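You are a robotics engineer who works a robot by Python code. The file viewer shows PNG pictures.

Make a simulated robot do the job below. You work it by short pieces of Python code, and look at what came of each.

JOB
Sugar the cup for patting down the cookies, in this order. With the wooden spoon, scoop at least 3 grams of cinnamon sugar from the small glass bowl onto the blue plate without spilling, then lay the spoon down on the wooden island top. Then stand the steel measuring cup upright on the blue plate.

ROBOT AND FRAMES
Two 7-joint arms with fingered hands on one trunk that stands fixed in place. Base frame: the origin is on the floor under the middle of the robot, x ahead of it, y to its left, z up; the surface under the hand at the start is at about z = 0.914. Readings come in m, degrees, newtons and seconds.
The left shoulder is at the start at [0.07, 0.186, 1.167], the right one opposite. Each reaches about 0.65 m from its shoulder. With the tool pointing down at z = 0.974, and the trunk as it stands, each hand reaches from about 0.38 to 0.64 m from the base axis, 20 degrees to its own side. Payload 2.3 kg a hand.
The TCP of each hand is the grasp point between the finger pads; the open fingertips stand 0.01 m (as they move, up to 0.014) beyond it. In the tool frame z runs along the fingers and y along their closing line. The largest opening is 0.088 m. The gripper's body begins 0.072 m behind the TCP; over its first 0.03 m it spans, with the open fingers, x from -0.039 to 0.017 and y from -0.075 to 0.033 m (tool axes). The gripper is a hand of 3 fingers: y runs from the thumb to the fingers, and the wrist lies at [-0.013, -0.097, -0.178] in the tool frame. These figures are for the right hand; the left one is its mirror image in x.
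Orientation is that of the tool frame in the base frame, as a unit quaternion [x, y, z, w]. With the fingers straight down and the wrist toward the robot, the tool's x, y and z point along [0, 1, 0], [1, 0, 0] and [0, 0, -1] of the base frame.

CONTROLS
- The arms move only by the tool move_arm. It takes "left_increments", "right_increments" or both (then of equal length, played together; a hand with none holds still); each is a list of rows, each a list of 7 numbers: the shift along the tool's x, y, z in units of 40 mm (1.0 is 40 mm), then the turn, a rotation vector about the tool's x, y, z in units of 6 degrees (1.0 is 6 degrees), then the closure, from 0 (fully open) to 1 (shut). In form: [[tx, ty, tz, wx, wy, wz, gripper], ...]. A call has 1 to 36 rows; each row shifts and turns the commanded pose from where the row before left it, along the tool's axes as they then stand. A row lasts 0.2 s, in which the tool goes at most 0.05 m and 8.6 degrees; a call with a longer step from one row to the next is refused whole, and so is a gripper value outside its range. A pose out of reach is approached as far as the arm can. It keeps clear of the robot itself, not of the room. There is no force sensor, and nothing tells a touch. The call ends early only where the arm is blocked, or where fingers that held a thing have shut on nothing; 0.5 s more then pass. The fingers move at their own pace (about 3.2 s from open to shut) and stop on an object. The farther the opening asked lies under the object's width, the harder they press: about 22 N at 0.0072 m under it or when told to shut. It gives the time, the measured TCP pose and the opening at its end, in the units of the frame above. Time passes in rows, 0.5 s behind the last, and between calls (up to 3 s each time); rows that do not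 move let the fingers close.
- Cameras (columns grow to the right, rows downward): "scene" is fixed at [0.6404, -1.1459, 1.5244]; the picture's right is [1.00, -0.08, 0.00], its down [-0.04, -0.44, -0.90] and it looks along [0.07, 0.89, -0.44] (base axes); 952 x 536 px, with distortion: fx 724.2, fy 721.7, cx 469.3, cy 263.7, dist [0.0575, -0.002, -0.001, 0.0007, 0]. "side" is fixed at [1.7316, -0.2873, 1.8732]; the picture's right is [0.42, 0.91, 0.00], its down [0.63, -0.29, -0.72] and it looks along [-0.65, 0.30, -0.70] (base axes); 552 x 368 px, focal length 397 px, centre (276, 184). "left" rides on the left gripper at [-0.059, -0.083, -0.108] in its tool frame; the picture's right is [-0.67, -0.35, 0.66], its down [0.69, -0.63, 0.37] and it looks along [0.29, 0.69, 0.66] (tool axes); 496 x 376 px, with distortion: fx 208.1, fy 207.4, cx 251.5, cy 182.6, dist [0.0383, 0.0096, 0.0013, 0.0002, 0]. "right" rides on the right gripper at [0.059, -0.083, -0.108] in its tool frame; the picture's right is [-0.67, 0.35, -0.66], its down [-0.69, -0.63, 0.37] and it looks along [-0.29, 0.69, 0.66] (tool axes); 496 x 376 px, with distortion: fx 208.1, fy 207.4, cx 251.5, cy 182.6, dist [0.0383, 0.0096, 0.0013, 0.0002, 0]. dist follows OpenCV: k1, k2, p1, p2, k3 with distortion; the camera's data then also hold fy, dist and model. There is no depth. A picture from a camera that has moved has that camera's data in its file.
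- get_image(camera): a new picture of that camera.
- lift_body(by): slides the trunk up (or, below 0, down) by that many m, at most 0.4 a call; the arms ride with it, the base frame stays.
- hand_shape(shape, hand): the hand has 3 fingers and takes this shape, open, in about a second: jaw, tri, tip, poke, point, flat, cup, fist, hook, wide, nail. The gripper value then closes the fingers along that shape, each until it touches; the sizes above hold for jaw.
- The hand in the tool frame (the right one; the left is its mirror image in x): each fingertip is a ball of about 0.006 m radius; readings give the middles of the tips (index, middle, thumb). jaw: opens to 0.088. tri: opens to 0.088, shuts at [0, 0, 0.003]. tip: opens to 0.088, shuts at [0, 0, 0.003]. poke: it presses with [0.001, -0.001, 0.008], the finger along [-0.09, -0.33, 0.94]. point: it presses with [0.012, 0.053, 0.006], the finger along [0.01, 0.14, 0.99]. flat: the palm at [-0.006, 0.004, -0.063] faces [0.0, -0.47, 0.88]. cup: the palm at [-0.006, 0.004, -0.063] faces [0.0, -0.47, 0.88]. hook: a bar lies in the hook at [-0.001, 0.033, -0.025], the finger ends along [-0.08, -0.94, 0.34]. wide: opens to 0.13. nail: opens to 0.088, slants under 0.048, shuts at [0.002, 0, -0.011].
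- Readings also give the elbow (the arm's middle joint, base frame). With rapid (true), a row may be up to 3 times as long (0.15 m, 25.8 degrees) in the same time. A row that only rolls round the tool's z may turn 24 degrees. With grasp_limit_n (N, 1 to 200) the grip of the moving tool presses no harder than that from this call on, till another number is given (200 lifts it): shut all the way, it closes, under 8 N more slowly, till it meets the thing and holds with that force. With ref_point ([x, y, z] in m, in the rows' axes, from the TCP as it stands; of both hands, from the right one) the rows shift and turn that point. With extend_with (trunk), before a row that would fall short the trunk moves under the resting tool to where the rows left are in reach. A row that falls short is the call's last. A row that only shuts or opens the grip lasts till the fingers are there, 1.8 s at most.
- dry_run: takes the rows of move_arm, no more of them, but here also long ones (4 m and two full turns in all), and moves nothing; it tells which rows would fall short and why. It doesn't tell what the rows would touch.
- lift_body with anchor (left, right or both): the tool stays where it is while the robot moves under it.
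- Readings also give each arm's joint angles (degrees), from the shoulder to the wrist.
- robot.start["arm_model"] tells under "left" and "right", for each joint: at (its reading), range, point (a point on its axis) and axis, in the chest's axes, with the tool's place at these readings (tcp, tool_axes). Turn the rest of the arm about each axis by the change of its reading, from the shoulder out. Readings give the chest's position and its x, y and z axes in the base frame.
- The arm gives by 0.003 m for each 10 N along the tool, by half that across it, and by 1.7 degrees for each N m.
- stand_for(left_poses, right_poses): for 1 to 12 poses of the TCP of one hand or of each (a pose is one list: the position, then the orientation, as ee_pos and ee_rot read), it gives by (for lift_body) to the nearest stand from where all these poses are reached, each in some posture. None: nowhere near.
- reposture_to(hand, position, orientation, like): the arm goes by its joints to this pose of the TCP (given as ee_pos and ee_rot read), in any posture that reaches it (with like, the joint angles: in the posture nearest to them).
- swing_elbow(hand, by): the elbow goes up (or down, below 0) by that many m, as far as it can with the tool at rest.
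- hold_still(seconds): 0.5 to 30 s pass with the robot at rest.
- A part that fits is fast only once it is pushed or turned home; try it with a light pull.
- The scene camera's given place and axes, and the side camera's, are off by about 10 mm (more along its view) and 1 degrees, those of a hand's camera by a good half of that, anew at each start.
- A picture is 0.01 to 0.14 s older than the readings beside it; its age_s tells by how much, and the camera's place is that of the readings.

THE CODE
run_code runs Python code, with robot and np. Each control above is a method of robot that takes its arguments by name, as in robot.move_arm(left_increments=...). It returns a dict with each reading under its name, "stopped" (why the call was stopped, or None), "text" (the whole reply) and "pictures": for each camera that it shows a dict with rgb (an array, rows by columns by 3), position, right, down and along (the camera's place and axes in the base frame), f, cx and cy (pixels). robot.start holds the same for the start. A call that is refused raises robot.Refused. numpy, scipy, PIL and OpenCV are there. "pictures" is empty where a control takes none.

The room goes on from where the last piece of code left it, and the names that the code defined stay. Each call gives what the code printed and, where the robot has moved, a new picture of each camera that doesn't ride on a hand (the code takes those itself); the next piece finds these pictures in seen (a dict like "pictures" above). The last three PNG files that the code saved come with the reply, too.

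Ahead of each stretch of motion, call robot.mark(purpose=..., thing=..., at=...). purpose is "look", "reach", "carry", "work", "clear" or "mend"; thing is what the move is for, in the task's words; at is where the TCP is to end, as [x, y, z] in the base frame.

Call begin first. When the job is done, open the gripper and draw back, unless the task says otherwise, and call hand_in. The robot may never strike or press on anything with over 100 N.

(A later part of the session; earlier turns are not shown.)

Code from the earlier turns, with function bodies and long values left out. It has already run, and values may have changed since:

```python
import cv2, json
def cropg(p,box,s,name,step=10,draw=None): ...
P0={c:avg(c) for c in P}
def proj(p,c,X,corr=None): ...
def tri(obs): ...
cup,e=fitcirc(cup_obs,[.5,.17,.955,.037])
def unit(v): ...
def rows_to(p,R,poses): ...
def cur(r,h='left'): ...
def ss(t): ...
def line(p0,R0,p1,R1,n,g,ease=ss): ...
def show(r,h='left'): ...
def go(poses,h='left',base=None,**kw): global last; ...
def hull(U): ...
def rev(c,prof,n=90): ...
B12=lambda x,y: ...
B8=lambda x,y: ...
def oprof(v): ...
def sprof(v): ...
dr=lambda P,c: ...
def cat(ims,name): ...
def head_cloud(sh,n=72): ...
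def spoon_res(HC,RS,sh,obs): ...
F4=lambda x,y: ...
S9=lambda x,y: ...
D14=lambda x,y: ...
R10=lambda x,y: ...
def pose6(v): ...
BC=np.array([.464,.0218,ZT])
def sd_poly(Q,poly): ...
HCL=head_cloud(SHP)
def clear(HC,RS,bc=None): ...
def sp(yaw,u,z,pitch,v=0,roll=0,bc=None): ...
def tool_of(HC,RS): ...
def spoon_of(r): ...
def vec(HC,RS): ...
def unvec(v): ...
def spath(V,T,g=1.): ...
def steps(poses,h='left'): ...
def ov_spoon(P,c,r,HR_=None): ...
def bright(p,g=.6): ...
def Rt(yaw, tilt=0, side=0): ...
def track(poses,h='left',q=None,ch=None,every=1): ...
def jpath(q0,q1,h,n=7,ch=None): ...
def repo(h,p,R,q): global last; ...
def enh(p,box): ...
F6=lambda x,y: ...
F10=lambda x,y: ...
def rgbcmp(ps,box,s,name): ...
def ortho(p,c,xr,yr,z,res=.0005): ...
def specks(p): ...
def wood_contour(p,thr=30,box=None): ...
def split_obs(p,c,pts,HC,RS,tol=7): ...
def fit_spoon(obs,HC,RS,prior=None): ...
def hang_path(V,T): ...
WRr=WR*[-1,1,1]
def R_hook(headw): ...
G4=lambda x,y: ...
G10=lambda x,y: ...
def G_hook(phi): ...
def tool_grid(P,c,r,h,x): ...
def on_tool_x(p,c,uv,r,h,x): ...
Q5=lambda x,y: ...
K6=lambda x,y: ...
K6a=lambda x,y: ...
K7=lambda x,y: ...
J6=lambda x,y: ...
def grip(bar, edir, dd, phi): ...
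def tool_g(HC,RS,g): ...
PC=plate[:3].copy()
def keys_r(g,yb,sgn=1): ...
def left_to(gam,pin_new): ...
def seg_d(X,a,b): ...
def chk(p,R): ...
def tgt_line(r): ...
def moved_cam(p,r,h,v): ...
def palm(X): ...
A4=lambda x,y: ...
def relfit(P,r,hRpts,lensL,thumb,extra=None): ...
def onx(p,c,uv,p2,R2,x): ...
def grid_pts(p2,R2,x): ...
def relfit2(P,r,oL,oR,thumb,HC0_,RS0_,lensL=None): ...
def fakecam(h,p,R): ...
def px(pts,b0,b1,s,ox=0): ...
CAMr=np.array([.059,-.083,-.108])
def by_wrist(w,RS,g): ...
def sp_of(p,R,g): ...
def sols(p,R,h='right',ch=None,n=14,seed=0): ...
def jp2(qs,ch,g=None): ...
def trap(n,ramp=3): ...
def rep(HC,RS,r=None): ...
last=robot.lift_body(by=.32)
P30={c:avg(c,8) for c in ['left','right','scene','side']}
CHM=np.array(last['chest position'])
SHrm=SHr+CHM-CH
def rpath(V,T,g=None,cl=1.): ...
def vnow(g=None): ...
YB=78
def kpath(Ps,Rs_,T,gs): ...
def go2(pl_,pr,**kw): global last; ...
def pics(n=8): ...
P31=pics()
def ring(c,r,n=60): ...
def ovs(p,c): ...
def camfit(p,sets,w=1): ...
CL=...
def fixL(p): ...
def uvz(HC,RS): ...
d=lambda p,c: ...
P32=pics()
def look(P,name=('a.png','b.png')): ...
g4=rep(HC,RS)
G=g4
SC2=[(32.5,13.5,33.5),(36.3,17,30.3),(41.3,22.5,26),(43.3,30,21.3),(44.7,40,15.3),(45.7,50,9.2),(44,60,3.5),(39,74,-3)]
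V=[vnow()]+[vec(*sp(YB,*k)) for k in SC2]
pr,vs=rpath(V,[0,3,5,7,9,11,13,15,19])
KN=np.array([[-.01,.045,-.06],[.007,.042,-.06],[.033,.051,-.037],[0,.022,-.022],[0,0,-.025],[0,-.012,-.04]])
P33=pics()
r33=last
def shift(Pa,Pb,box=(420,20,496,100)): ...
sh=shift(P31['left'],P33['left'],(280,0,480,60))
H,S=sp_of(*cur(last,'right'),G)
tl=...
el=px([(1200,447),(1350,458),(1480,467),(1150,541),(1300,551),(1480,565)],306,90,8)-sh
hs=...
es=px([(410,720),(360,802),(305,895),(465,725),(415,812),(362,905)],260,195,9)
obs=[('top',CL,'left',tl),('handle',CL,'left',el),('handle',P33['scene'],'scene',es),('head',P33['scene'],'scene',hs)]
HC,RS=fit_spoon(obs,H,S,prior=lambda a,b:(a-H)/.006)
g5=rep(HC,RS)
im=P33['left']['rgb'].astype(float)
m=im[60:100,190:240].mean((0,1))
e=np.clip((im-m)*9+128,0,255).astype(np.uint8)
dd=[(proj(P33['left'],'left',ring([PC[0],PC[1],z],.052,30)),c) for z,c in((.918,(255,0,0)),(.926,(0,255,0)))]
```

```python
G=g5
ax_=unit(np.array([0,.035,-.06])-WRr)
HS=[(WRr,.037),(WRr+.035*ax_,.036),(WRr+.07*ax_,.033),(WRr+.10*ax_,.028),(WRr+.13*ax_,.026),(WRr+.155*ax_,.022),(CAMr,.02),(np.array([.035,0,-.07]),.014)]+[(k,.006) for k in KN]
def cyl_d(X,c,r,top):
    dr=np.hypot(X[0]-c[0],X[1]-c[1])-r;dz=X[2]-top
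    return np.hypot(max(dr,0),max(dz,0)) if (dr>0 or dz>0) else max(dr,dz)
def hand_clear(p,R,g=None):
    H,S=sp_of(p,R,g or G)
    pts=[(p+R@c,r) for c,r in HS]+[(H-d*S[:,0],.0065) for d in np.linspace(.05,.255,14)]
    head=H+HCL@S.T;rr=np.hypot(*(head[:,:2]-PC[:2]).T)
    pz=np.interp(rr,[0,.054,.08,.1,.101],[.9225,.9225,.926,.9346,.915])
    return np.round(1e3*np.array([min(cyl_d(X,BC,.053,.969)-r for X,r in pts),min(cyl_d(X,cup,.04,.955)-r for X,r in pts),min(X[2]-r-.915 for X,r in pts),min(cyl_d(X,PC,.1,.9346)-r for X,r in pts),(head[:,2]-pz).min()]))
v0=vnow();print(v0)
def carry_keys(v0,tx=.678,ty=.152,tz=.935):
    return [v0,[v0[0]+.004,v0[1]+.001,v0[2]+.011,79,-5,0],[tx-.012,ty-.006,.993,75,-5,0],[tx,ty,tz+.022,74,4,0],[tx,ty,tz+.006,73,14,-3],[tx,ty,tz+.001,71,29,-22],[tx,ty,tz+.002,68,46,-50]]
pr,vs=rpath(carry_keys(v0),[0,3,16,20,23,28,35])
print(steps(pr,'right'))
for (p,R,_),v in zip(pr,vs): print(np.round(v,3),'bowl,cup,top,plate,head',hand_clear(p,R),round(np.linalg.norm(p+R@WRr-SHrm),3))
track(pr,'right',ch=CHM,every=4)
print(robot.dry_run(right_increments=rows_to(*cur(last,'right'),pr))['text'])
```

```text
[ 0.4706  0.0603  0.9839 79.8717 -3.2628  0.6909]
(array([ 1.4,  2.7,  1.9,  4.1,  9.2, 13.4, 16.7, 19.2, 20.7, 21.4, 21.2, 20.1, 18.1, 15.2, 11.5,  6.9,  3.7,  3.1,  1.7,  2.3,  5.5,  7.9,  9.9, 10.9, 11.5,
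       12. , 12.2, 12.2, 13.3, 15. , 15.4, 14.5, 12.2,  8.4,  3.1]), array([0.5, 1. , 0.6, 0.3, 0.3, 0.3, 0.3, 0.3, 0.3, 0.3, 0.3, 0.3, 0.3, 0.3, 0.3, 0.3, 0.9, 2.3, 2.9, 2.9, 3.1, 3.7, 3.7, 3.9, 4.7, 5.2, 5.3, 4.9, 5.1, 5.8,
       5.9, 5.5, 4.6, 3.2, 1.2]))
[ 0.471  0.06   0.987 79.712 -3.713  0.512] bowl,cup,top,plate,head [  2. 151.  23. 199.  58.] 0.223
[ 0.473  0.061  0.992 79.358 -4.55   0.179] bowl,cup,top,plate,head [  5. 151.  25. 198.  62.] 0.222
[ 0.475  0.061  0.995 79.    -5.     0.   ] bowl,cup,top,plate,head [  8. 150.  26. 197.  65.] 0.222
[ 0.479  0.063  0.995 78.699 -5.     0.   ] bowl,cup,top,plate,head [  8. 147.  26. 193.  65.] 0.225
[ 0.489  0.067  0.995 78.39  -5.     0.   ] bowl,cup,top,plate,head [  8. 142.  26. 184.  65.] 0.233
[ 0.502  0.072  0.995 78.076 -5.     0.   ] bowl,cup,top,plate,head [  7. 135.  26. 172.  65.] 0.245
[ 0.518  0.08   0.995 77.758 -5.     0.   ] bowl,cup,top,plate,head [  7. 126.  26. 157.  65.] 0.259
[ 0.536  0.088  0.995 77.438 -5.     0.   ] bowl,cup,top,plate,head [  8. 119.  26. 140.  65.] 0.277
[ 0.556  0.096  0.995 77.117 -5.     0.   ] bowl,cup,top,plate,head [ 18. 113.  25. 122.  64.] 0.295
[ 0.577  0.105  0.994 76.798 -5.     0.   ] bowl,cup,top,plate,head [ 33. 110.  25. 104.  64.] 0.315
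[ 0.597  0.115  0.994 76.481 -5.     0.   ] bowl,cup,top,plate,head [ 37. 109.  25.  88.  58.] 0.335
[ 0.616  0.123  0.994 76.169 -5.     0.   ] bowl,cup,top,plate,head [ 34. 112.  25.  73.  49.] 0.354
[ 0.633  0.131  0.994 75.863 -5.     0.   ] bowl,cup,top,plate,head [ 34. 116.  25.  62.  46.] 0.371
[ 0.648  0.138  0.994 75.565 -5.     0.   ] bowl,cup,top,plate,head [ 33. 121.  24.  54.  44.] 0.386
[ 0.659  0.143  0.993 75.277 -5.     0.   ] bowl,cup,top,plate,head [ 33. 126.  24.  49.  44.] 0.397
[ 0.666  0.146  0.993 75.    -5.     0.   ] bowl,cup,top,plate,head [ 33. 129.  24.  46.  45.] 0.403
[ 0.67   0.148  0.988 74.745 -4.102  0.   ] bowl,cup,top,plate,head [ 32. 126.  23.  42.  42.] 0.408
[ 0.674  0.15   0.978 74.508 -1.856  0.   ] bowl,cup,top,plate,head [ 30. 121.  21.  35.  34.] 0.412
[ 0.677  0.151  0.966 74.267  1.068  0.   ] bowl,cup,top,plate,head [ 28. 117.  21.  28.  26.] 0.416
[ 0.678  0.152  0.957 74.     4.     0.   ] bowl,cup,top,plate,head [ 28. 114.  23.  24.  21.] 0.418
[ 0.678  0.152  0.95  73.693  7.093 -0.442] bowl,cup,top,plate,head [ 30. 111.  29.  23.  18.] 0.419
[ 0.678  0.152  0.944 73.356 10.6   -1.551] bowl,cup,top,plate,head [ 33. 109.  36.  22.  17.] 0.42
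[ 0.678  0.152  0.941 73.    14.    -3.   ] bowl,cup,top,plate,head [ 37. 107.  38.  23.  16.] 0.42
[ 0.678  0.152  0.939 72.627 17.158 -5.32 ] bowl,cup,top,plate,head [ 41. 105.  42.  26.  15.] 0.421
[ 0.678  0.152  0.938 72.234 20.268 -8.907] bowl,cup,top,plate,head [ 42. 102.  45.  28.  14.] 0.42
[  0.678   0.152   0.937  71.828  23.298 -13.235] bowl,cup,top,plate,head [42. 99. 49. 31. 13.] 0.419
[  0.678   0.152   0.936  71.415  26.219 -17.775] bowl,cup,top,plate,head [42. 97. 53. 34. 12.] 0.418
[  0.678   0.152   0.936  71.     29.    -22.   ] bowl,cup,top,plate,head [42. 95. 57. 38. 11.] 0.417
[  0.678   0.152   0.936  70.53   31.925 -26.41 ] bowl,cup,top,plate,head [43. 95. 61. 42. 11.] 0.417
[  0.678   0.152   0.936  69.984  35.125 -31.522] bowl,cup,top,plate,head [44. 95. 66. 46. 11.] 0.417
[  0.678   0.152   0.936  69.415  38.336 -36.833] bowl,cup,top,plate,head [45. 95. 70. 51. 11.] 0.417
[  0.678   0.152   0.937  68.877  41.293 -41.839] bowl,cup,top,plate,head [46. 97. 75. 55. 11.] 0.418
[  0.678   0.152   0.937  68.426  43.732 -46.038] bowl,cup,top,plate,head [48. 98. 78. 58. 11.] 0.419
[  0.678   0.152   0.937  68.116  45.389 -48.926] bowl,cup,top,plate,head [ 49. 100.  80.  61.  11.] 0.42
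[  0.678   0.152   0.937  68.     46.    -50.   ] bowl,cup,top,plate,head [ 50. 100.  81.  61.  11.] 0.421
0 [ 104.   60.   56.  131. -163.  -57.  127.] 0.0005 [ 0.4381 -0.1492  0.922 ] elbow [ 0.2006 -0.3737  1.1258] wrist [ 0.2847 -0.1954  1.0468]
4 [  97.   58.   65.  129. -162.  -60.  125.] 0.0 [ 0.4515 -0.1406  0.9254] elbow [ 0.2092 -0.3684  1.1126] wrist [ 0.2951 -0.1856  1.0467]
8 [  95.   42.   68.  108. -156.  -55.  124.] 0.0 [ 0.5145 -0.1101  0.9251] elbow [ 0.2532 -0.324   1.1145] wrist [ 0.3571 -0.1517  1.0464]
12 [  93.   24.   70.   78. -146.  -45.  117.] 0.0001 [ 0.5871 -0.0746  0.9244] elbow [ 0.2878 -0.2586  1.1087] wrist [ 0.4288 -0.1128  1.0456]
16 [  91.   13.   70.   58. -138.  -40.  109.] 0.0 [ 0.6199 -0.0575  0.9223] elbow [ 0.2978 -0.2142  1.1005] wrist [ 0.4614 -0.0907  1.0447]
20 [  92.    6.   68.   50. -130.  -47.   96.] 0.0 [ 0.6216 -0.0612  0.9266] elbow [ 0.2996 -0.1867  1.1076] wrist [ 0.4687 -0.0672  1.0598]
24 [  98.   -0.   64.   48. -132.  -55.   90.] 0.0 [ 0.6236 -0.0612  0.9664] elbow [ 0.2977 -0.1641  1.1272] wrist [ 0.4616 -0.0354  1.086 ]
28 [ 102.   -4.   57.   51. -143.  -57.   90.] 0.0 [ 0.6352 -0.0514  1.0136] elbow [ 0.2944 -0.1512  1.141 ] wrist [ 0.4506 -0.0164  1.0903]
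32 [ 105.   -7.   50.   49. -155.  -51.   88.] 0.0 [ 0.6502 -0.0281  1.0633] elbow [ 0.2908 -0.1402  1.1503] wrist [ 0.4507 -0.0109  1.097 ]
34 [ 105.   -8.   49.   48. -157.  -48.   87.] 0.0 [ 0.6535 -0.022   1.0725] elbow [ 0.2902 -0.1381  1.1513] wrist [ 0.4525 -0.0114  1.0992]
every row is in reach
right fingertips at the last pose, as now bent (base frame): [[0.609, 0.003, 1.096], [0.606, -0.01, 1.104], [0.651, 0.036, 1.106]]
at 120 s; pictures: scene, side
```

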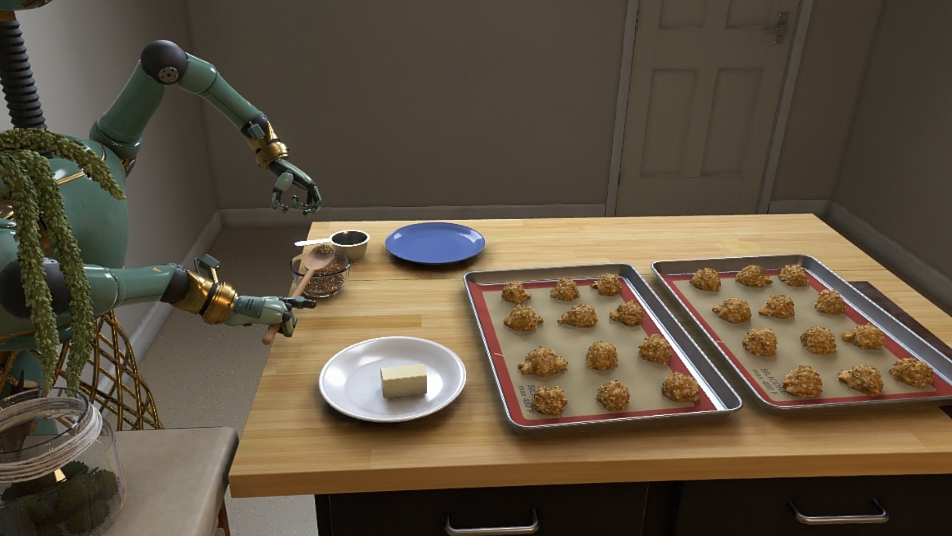

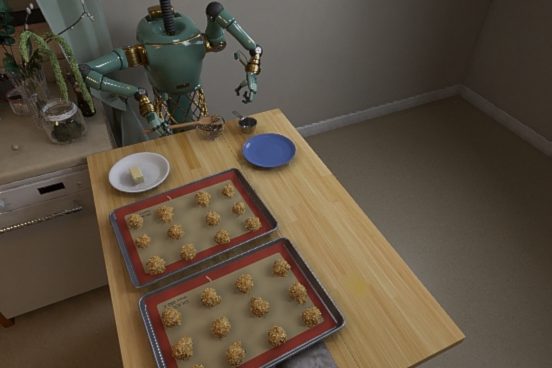

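```python
tx,ty,tz=.678,.152,.935
V=[v0,[v0[0]+.006,v0[1]-.002,1.008,78.5,-8,0],[tx-.014,ty-.007,1.005,75,-8,0],[tx,ty,tz+.022,74,4,0]]
pr,vs=rpath(V,[0,5,20,26])
print(steps(pr,'right'),np.min([hand_clear(p,R) for p,R,_ in pr[2:]],0));track(pr,'right',ch=CHM,every=5)
robot.mark(purpose='carry',thing='cinnamon sugar on the wooden spoon, to the blue plate',at=[float(x) for x in pr[-1][0]])
go(pr,'right');print(last['right_elbow'])
P34=pics();r34=last
def look2(P):
    H,S=sp_of(*cur(last,'right'),G);print(vec(H,S))
    Q=dict(P);Q['left']=fixL(P['left'])
    cropg(P['left'],(136,10,456,240),5,'a.png',step=10)
    cat([cropg(P['left'],(200,30,330,120),7,None,step=10,draw=ov_spoon(Q,'left',last,(H,S))+ovs(CL,'left')),cropg(P['right'],(0,0,160,126),5,None,step=10)],'b.png')
    cropg(P['scene'],(350,190,500,310),9,'c.png',step=10,draw=ov_spoon(P,'scene',last,(H,S)))
look2(P34)
```

```text
(array([ 0.8,  2. ,  2.5,  2.3,  1.4,  3.2,  7.1, 10.4, 13.2, 15.4, 17. , 18.1, 18.5, 18.4, 17.7, 16.4, 14.5, 12.1,  9.1,  5.5,  2.7,  2.1,  2.1,  1.6,  1. ,
        0.3]), array([0.5, 1.2, 1.5, 1.2, 0.6, 0.3, 0.3, 0.3, 0.3, 0.2, 0.2, 0.2, 0.2, 0.2, 0.2, 0.2, 0.2, 0.2, 0.2, 0.2, 0.9, 2.2, 2.9, 2.9, 2.2, 0.9])) [ 10. 112.  23.  24.  21.]
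0 [ 104.   60.   56.  131. -163.  -57.  127.] 0.0005 [ 0.438  -0.1495  0.9215] elbow [ 0.2002 -0.374   1.1257] wrist [ 0.2849 -0.196   1.0465]
5 [  81.   64.   82.  131. -163.  -60.  119.] 0.0003 [ 0.4436 -0.1442  0.9276] elbow [ 0.19   -0.3804  1.0844] wrist [ 0.286  -0.195   1.0451]
10 [  82.   49.   83.  114. -159.  -59.  117.] 0.0 [ 0.5003 -0.1164  0.9272] elbow [ 0.2349 -0.3437  1.0817] wrist [ 0.3414 -0.1637  1.0443]
15 [  83.   29.   84.   82. -152.  -50.  111.] 0.0001 [ 0.5795 -0.0758  0.9261] elbow [ 0.2798 -0.2754  1.08  ] wrist [ 0.4197 -0.1198  1.0432]
20 [  84.   16.   84.   60. -146.  -43.  104.] 0.0 [ 0.6182 -0.0553  0.924 ] elbow [ 0.2945 -0.2253  1.0789] wrist [ 0.4581 -0.0947  1.0423]
25 [  86.    8.   81.   50. -139.  -48.   93.] 0.0 [ 0.6229 -0.0599  0.9213] elbow [ 0.2986 -0.196   1.0875] wrist [ 0.4689 -0.0737  1.0529]
stopped None t 125.9 [0.6223, -0.0595, 0.9212] [0.796, 0.568, 0.21, 0.022] gap 0.0001 [[0.0073, -0.0011, -0.0549], [-0.0083, -0.0026, -0.0565], [0.0328, 0.0444, -0.0367]] [89.0, 9.6, 75.9, 54.9, -137.7, -48.8, 97.5] [0.0062, 0.0013, 1.1064]
err mm [-0.5528  0.3999 -0.1495] deg [-0.0483 -0.2169 -0.1683]
[0.2959, -0.2027, 1.0982]
[ 0.6772  0.1526  0.9559 74.0736  4.2566 -0.0751]
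at 130 s; pictures: scene, side, a.png, b.png, c.png
```

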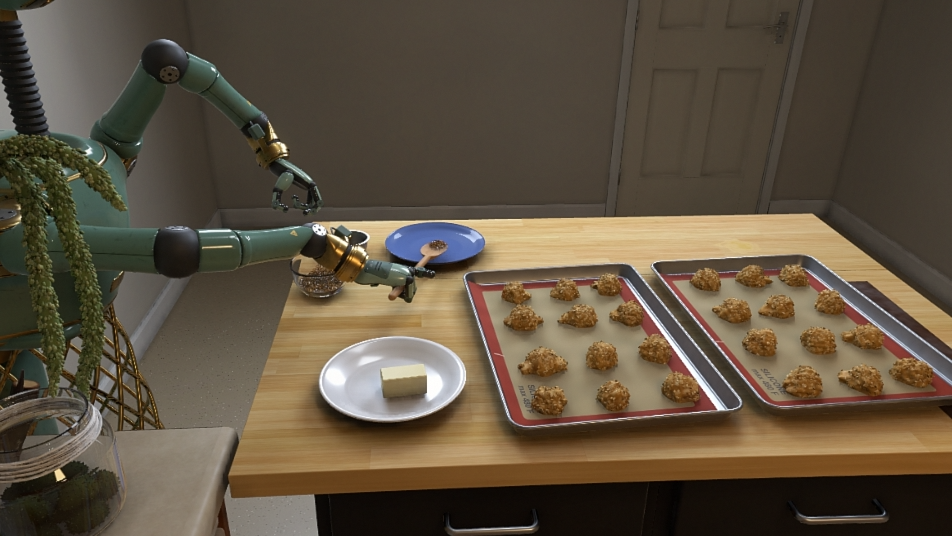

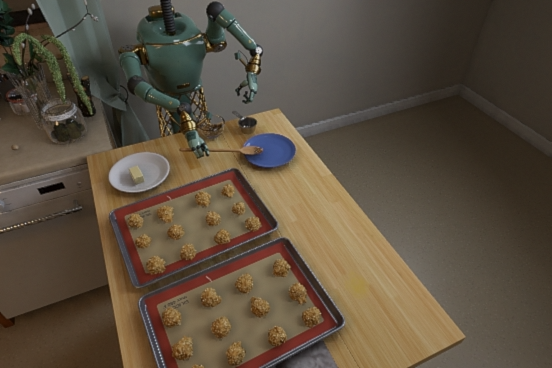

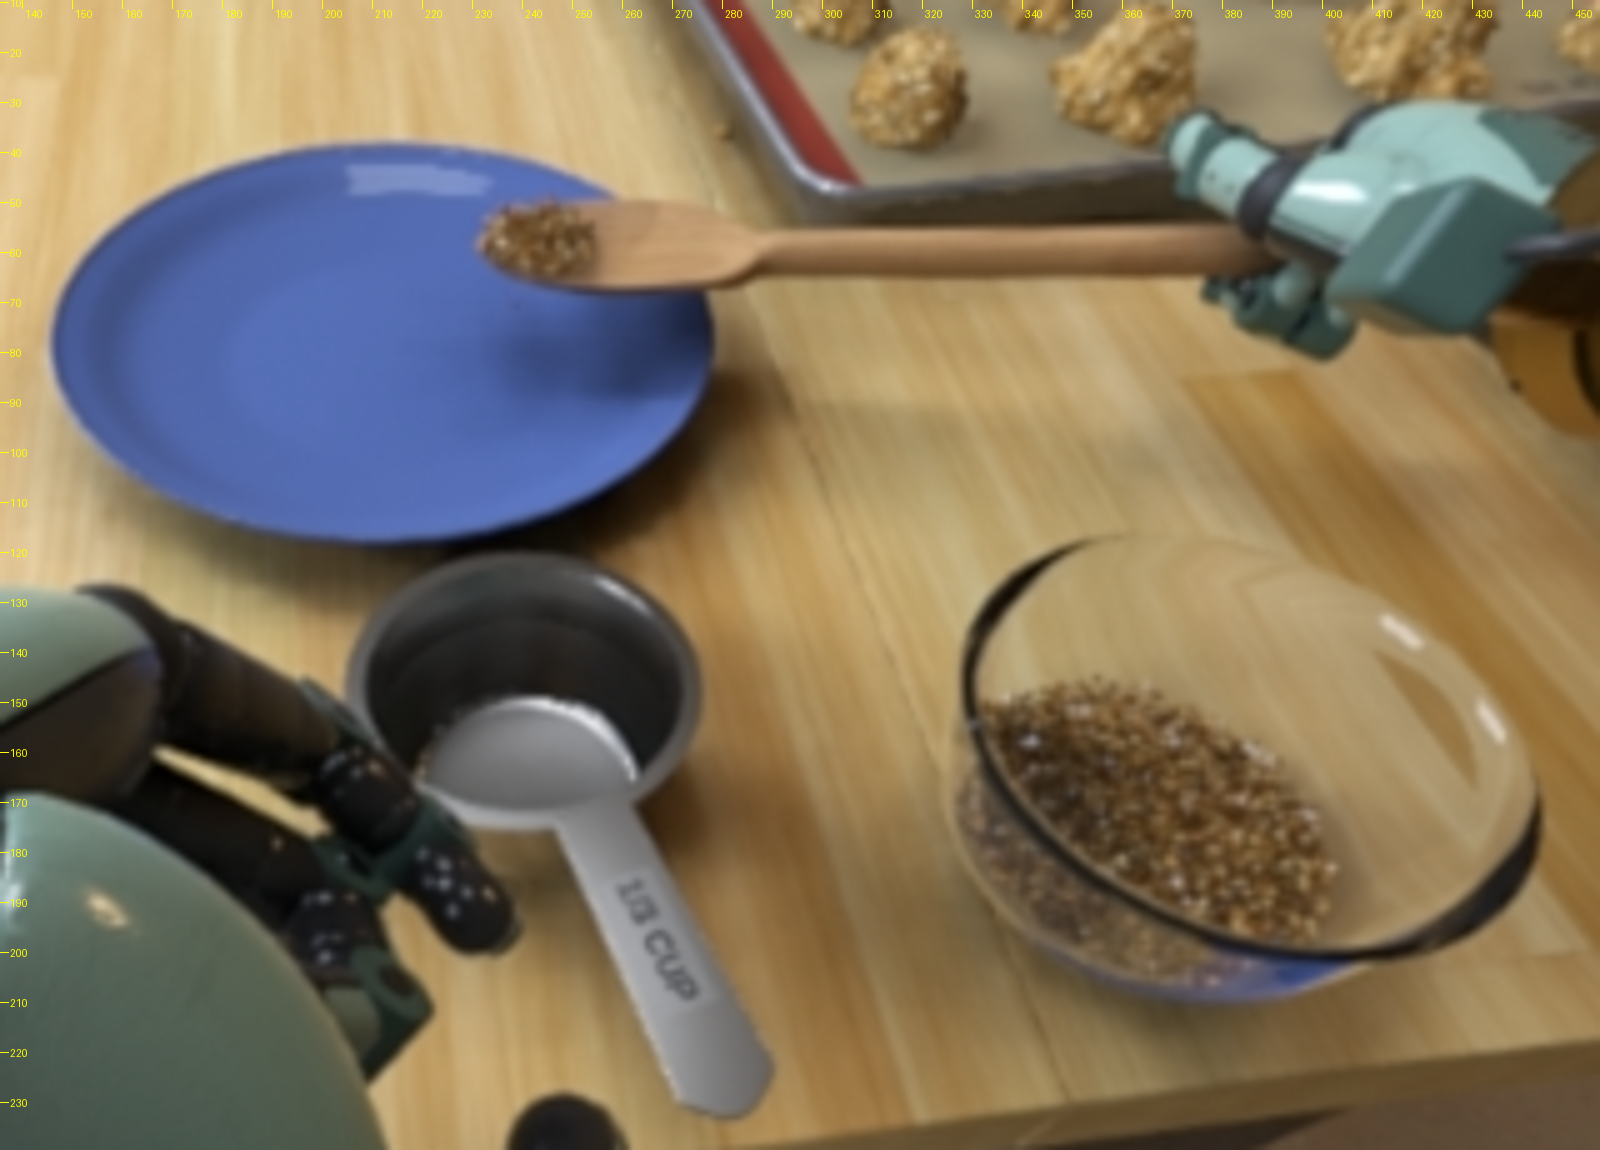

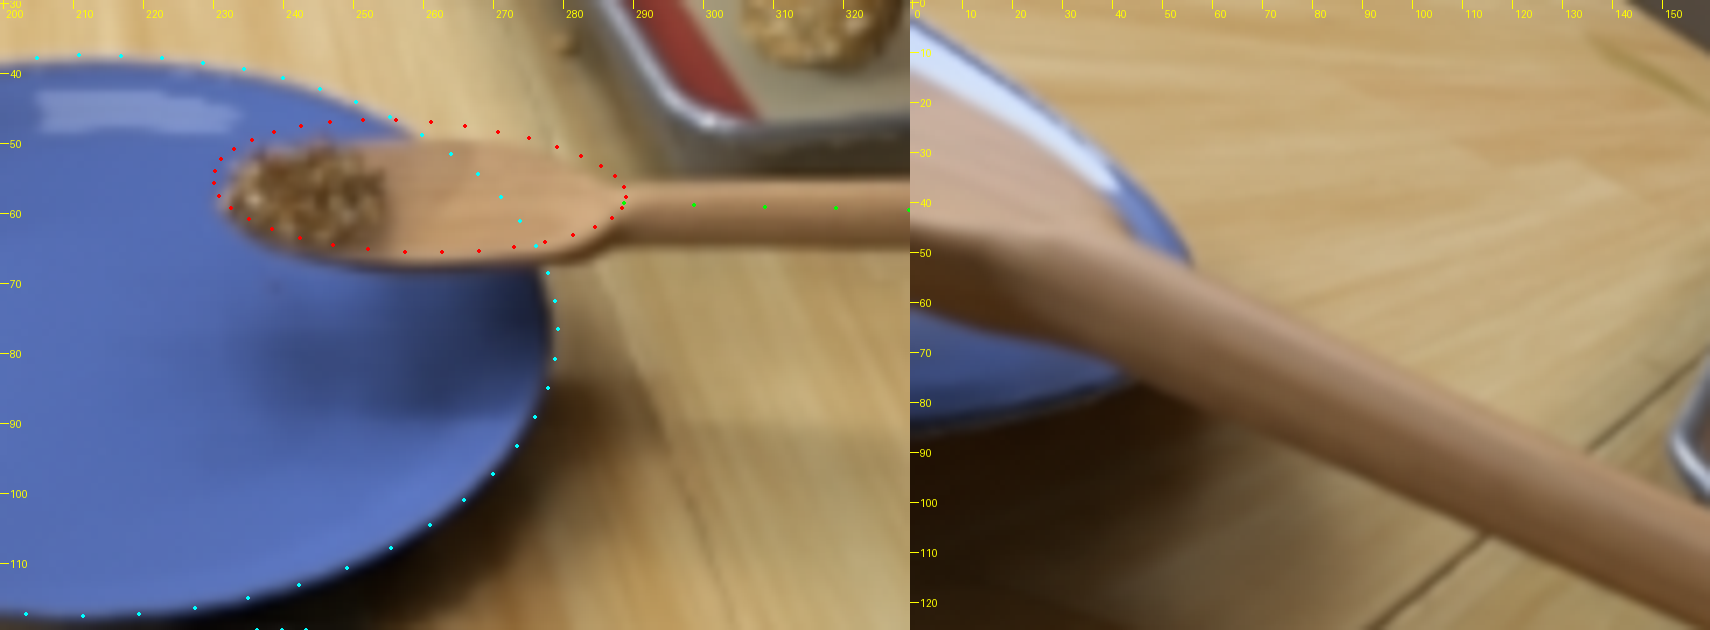

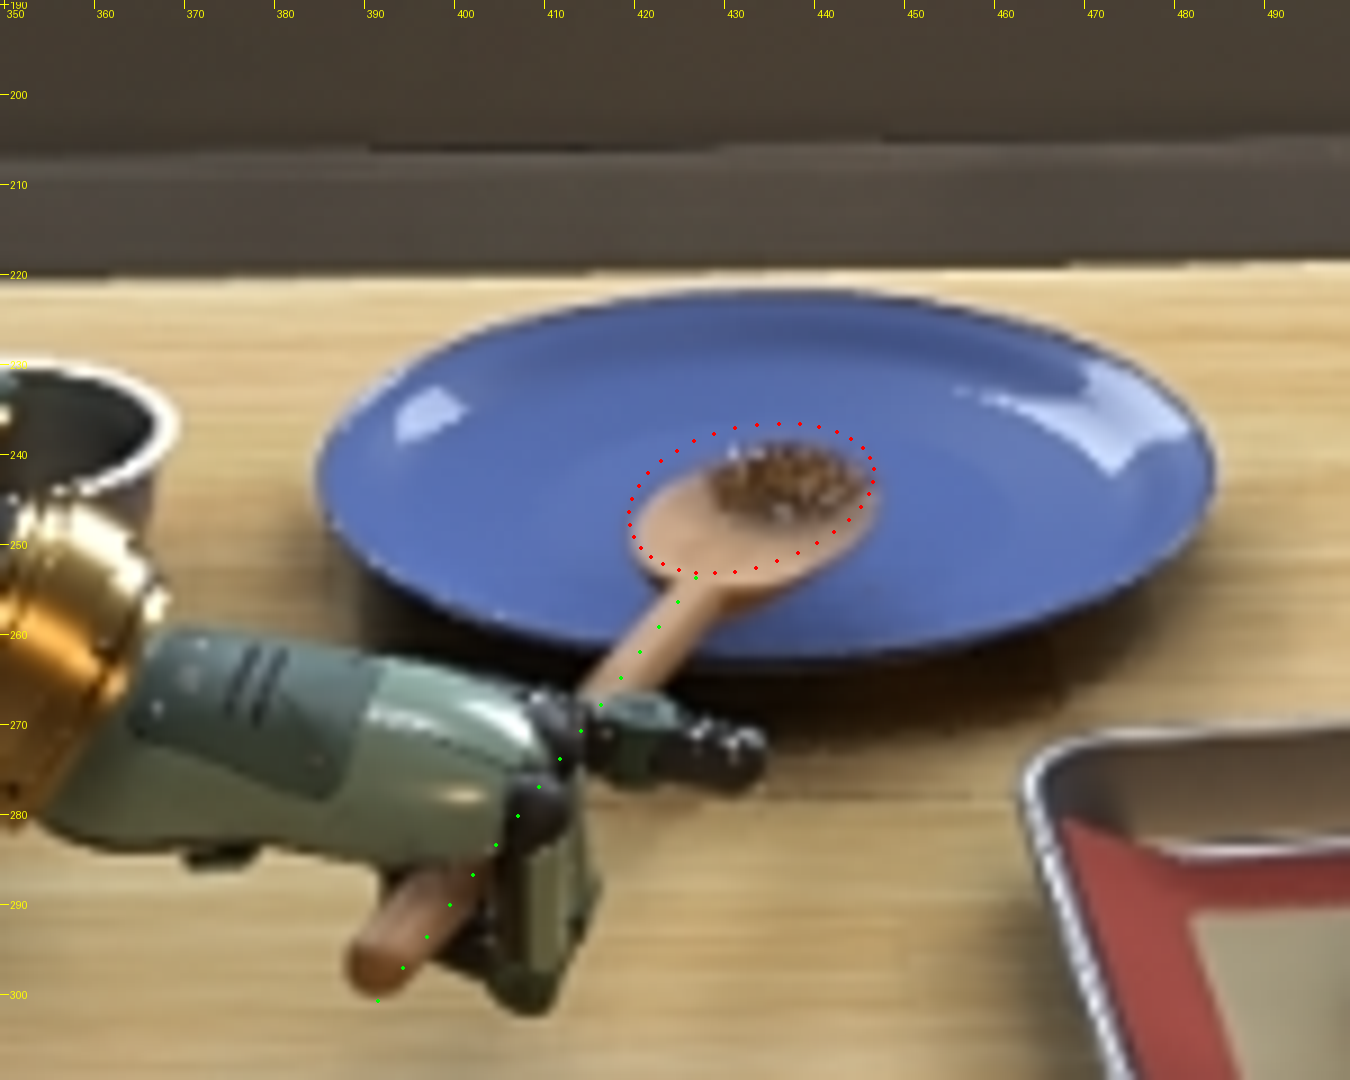

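```python
cat([cropg(P['scene'],(0,110,150,536),3,None,step=20) for P in (P0,P31,P33,P34)],'a.png')
cat([cropg(bright(P['side']),(0,0,130,160),5,None,step=20) for P in (P0,P33,P34)],'b.png')
cat([cropg(bright(P['side']),(0,0,130,160),5,None,step=20) for P in (P30,P31,P32)],'c.png')
```

```text
at 130 s; pictures: a.png, b.png, c.png
```

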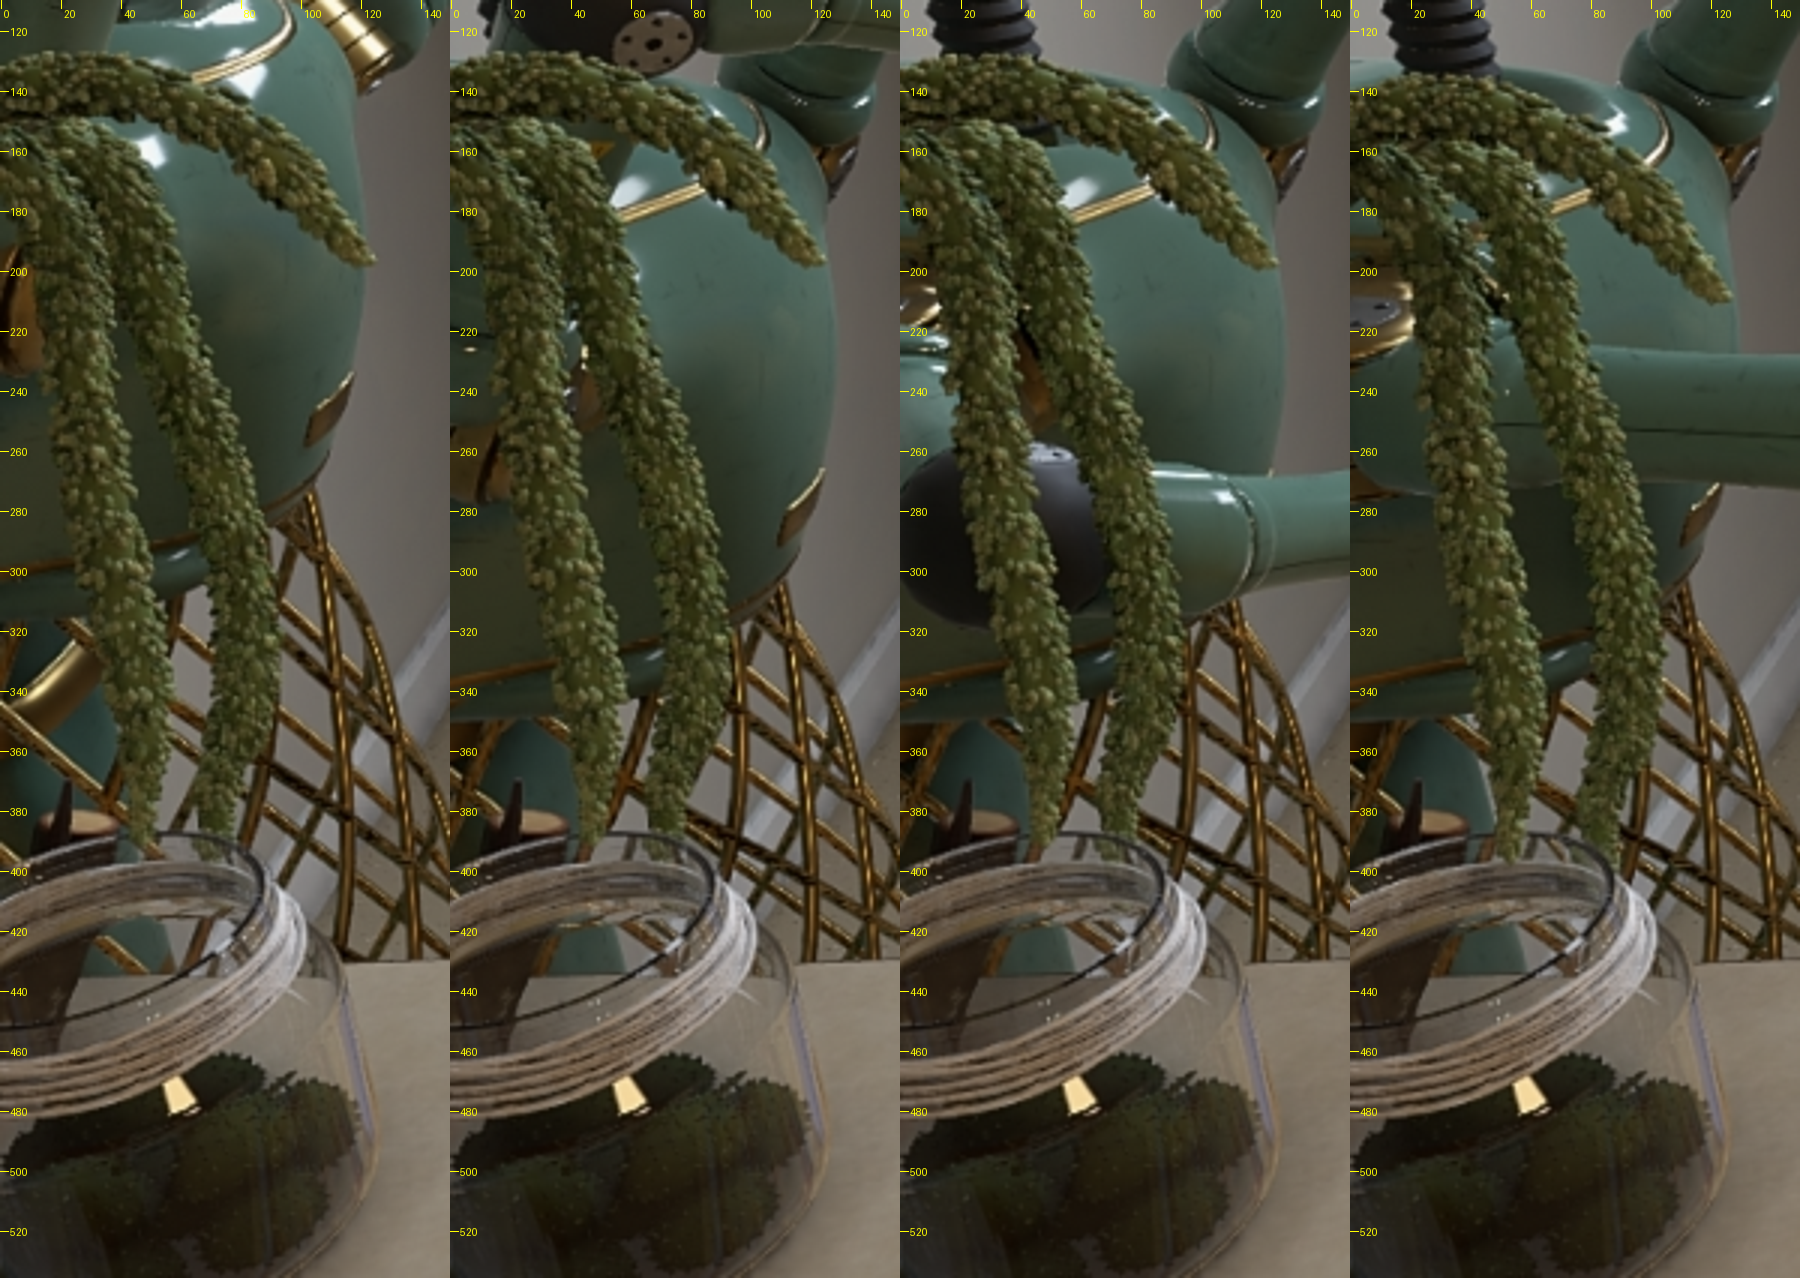

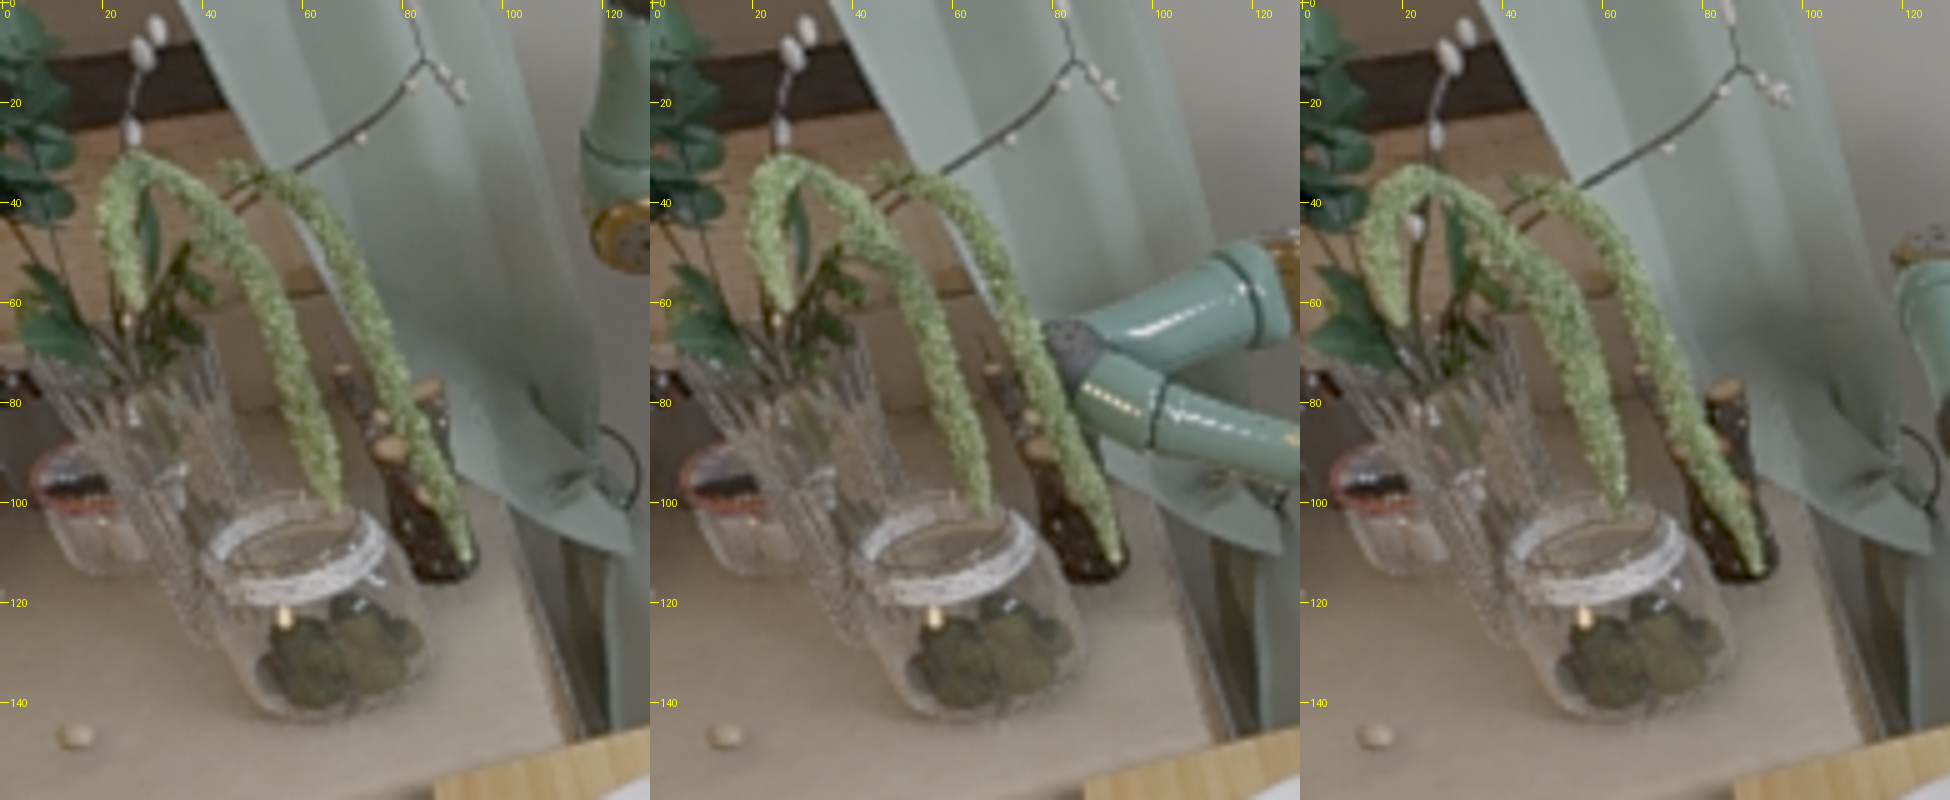

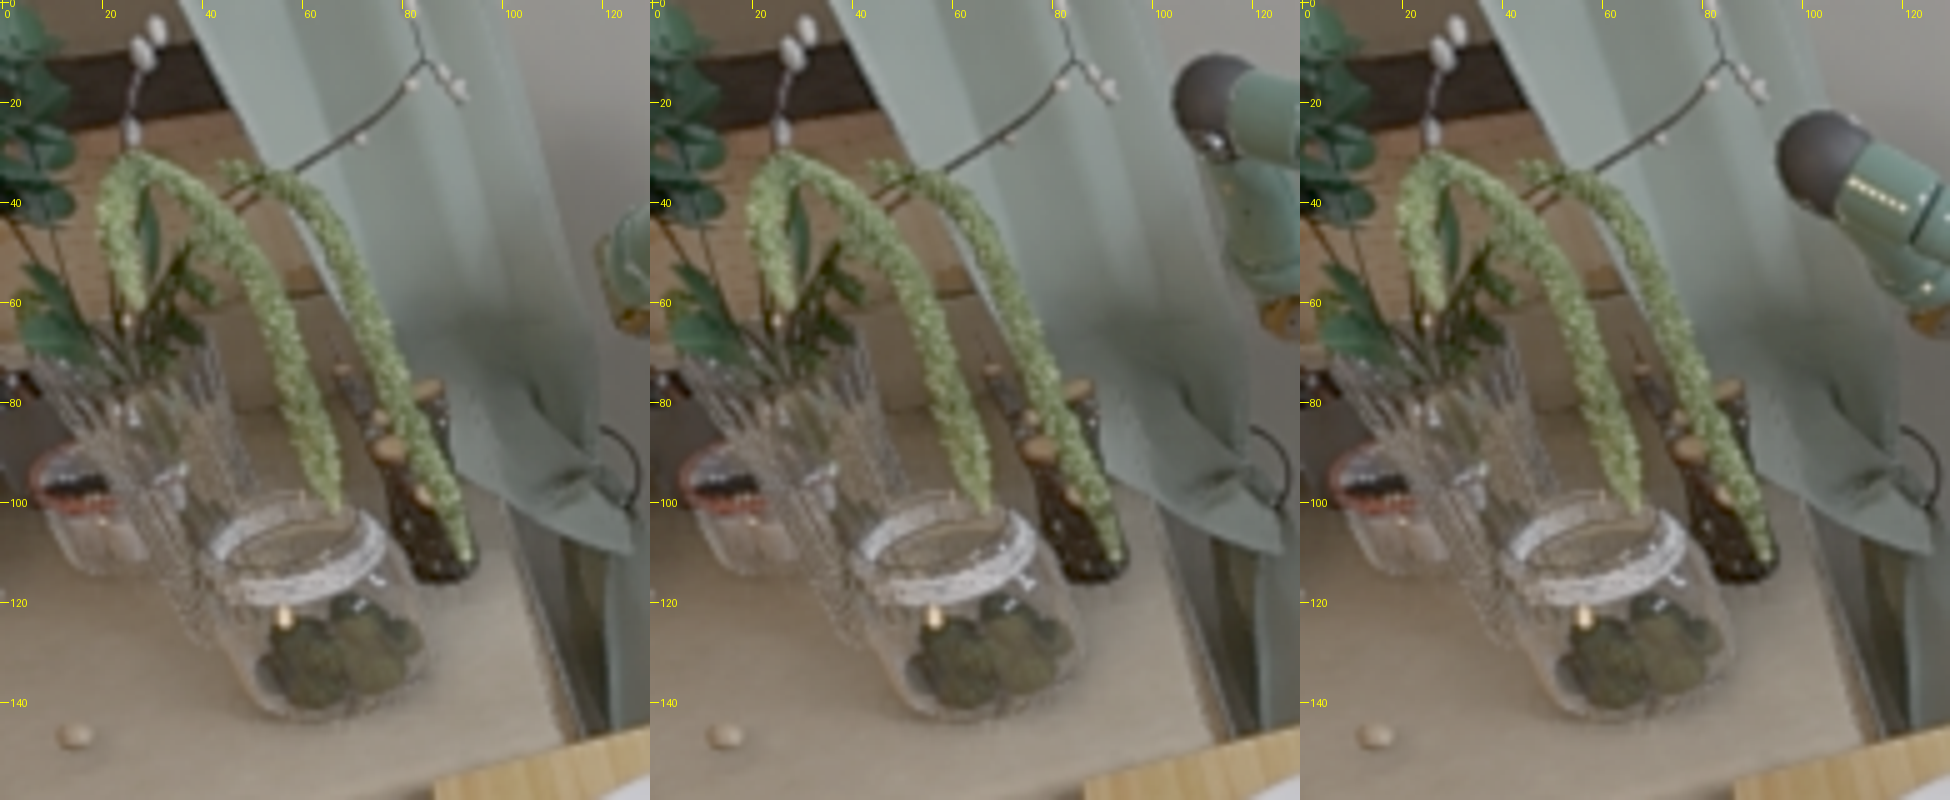

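```python
def T2(Pa,us,ud): 
    X,f=tri([(Pa['scene'],'scene',np.array(us,float)),(Pa['side'],'side',np.array(ud,float))]);return X,np.abs(f).max()
sc=lambda x,y,k:(((x-450*k)/3-.5),y/3+110-.5)
sd=lambda x,y,k:((x-650*k)/5-.5,y/5-.5)
for n,a,b,c,d_ in[('short tip',sc(375,265,0),sd(138,312,0),sc(1730,302,3),sd(1400,325,2)),('mid tip->A',sc(148,850,0),sd(338,515,0),sc(1510,862,3),sd(1620,515,2)),('mid tip->B',sc(215,860,0),sd(338,515,0),sc(1605,875,3),sd(1620,515,2)),('long tip->A',sc(148,850,0),sd(467,565,0),sc(1510,862,3),sd(1757,575,2)),('long tip->B',sc(215,860,0),sd(467,565,0),sc(1605,875,3),sd(1757,575,2))]:
    print(n,T2(P0,a,b),T2(P34,c,d_))
print(proj(P0['scene'],'scene',r33['right_elbow']),proj(P0['side'],'side',r33['right_elbow']))
Pn=pics(4)
print('plant still?',shift(P34['scene'],Pn['scene'],(10,140,100,380)))
cat([cropg(bright(P['side']),(0,50,100,150),9,None,step=10) for P in (P32,P34)],'a.png')
cropg(bright(P34['right']),(0,0,496,376),3,'b.png',step=20)
```

```text
short tip (array([ 0.378 , -0.5039,  1.2908]), np.float64(0.8054595515049883)) (array([ 0.3863, -0.5262,  1.2878]), np.float64(0.08248291106281158))
mid tip->A (array([ 0.2396, -0.4602,  1.0505]), np.float64(0.0034656327358106864)) (array([ 0.2495, -0.4725,  1.0542]), np.float64(1.2270274686246267))
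mid tip->B (array([ 0.2625, -0.4634,  1.0485]), np.float64(3.7479484450516054)) (array([ 0.2816, -0.4768,  1.0518]), np.float64(6.4547456179087845))
long tip->A (array([ 0.1919, -0.3786,  0.9901]), np.float64(7.550121280432876)) (array([ 0.2   , -0.387 ,  0.9898]), np.float64(7.985065449265832))
long tip->B (array([ 0.218 , -0.3829,  0.9885]), np.float64(3.624807362974238)) (array([ 0.2369, -0.3928,  0.988 ]), np.float64(2.4817701951402427))
[[ 34.6297 286.5324]] [[83.9253 73.2149]]
plant still? [0.0003 0.0014]
at 131 s; pictures: a.png, b.png
```

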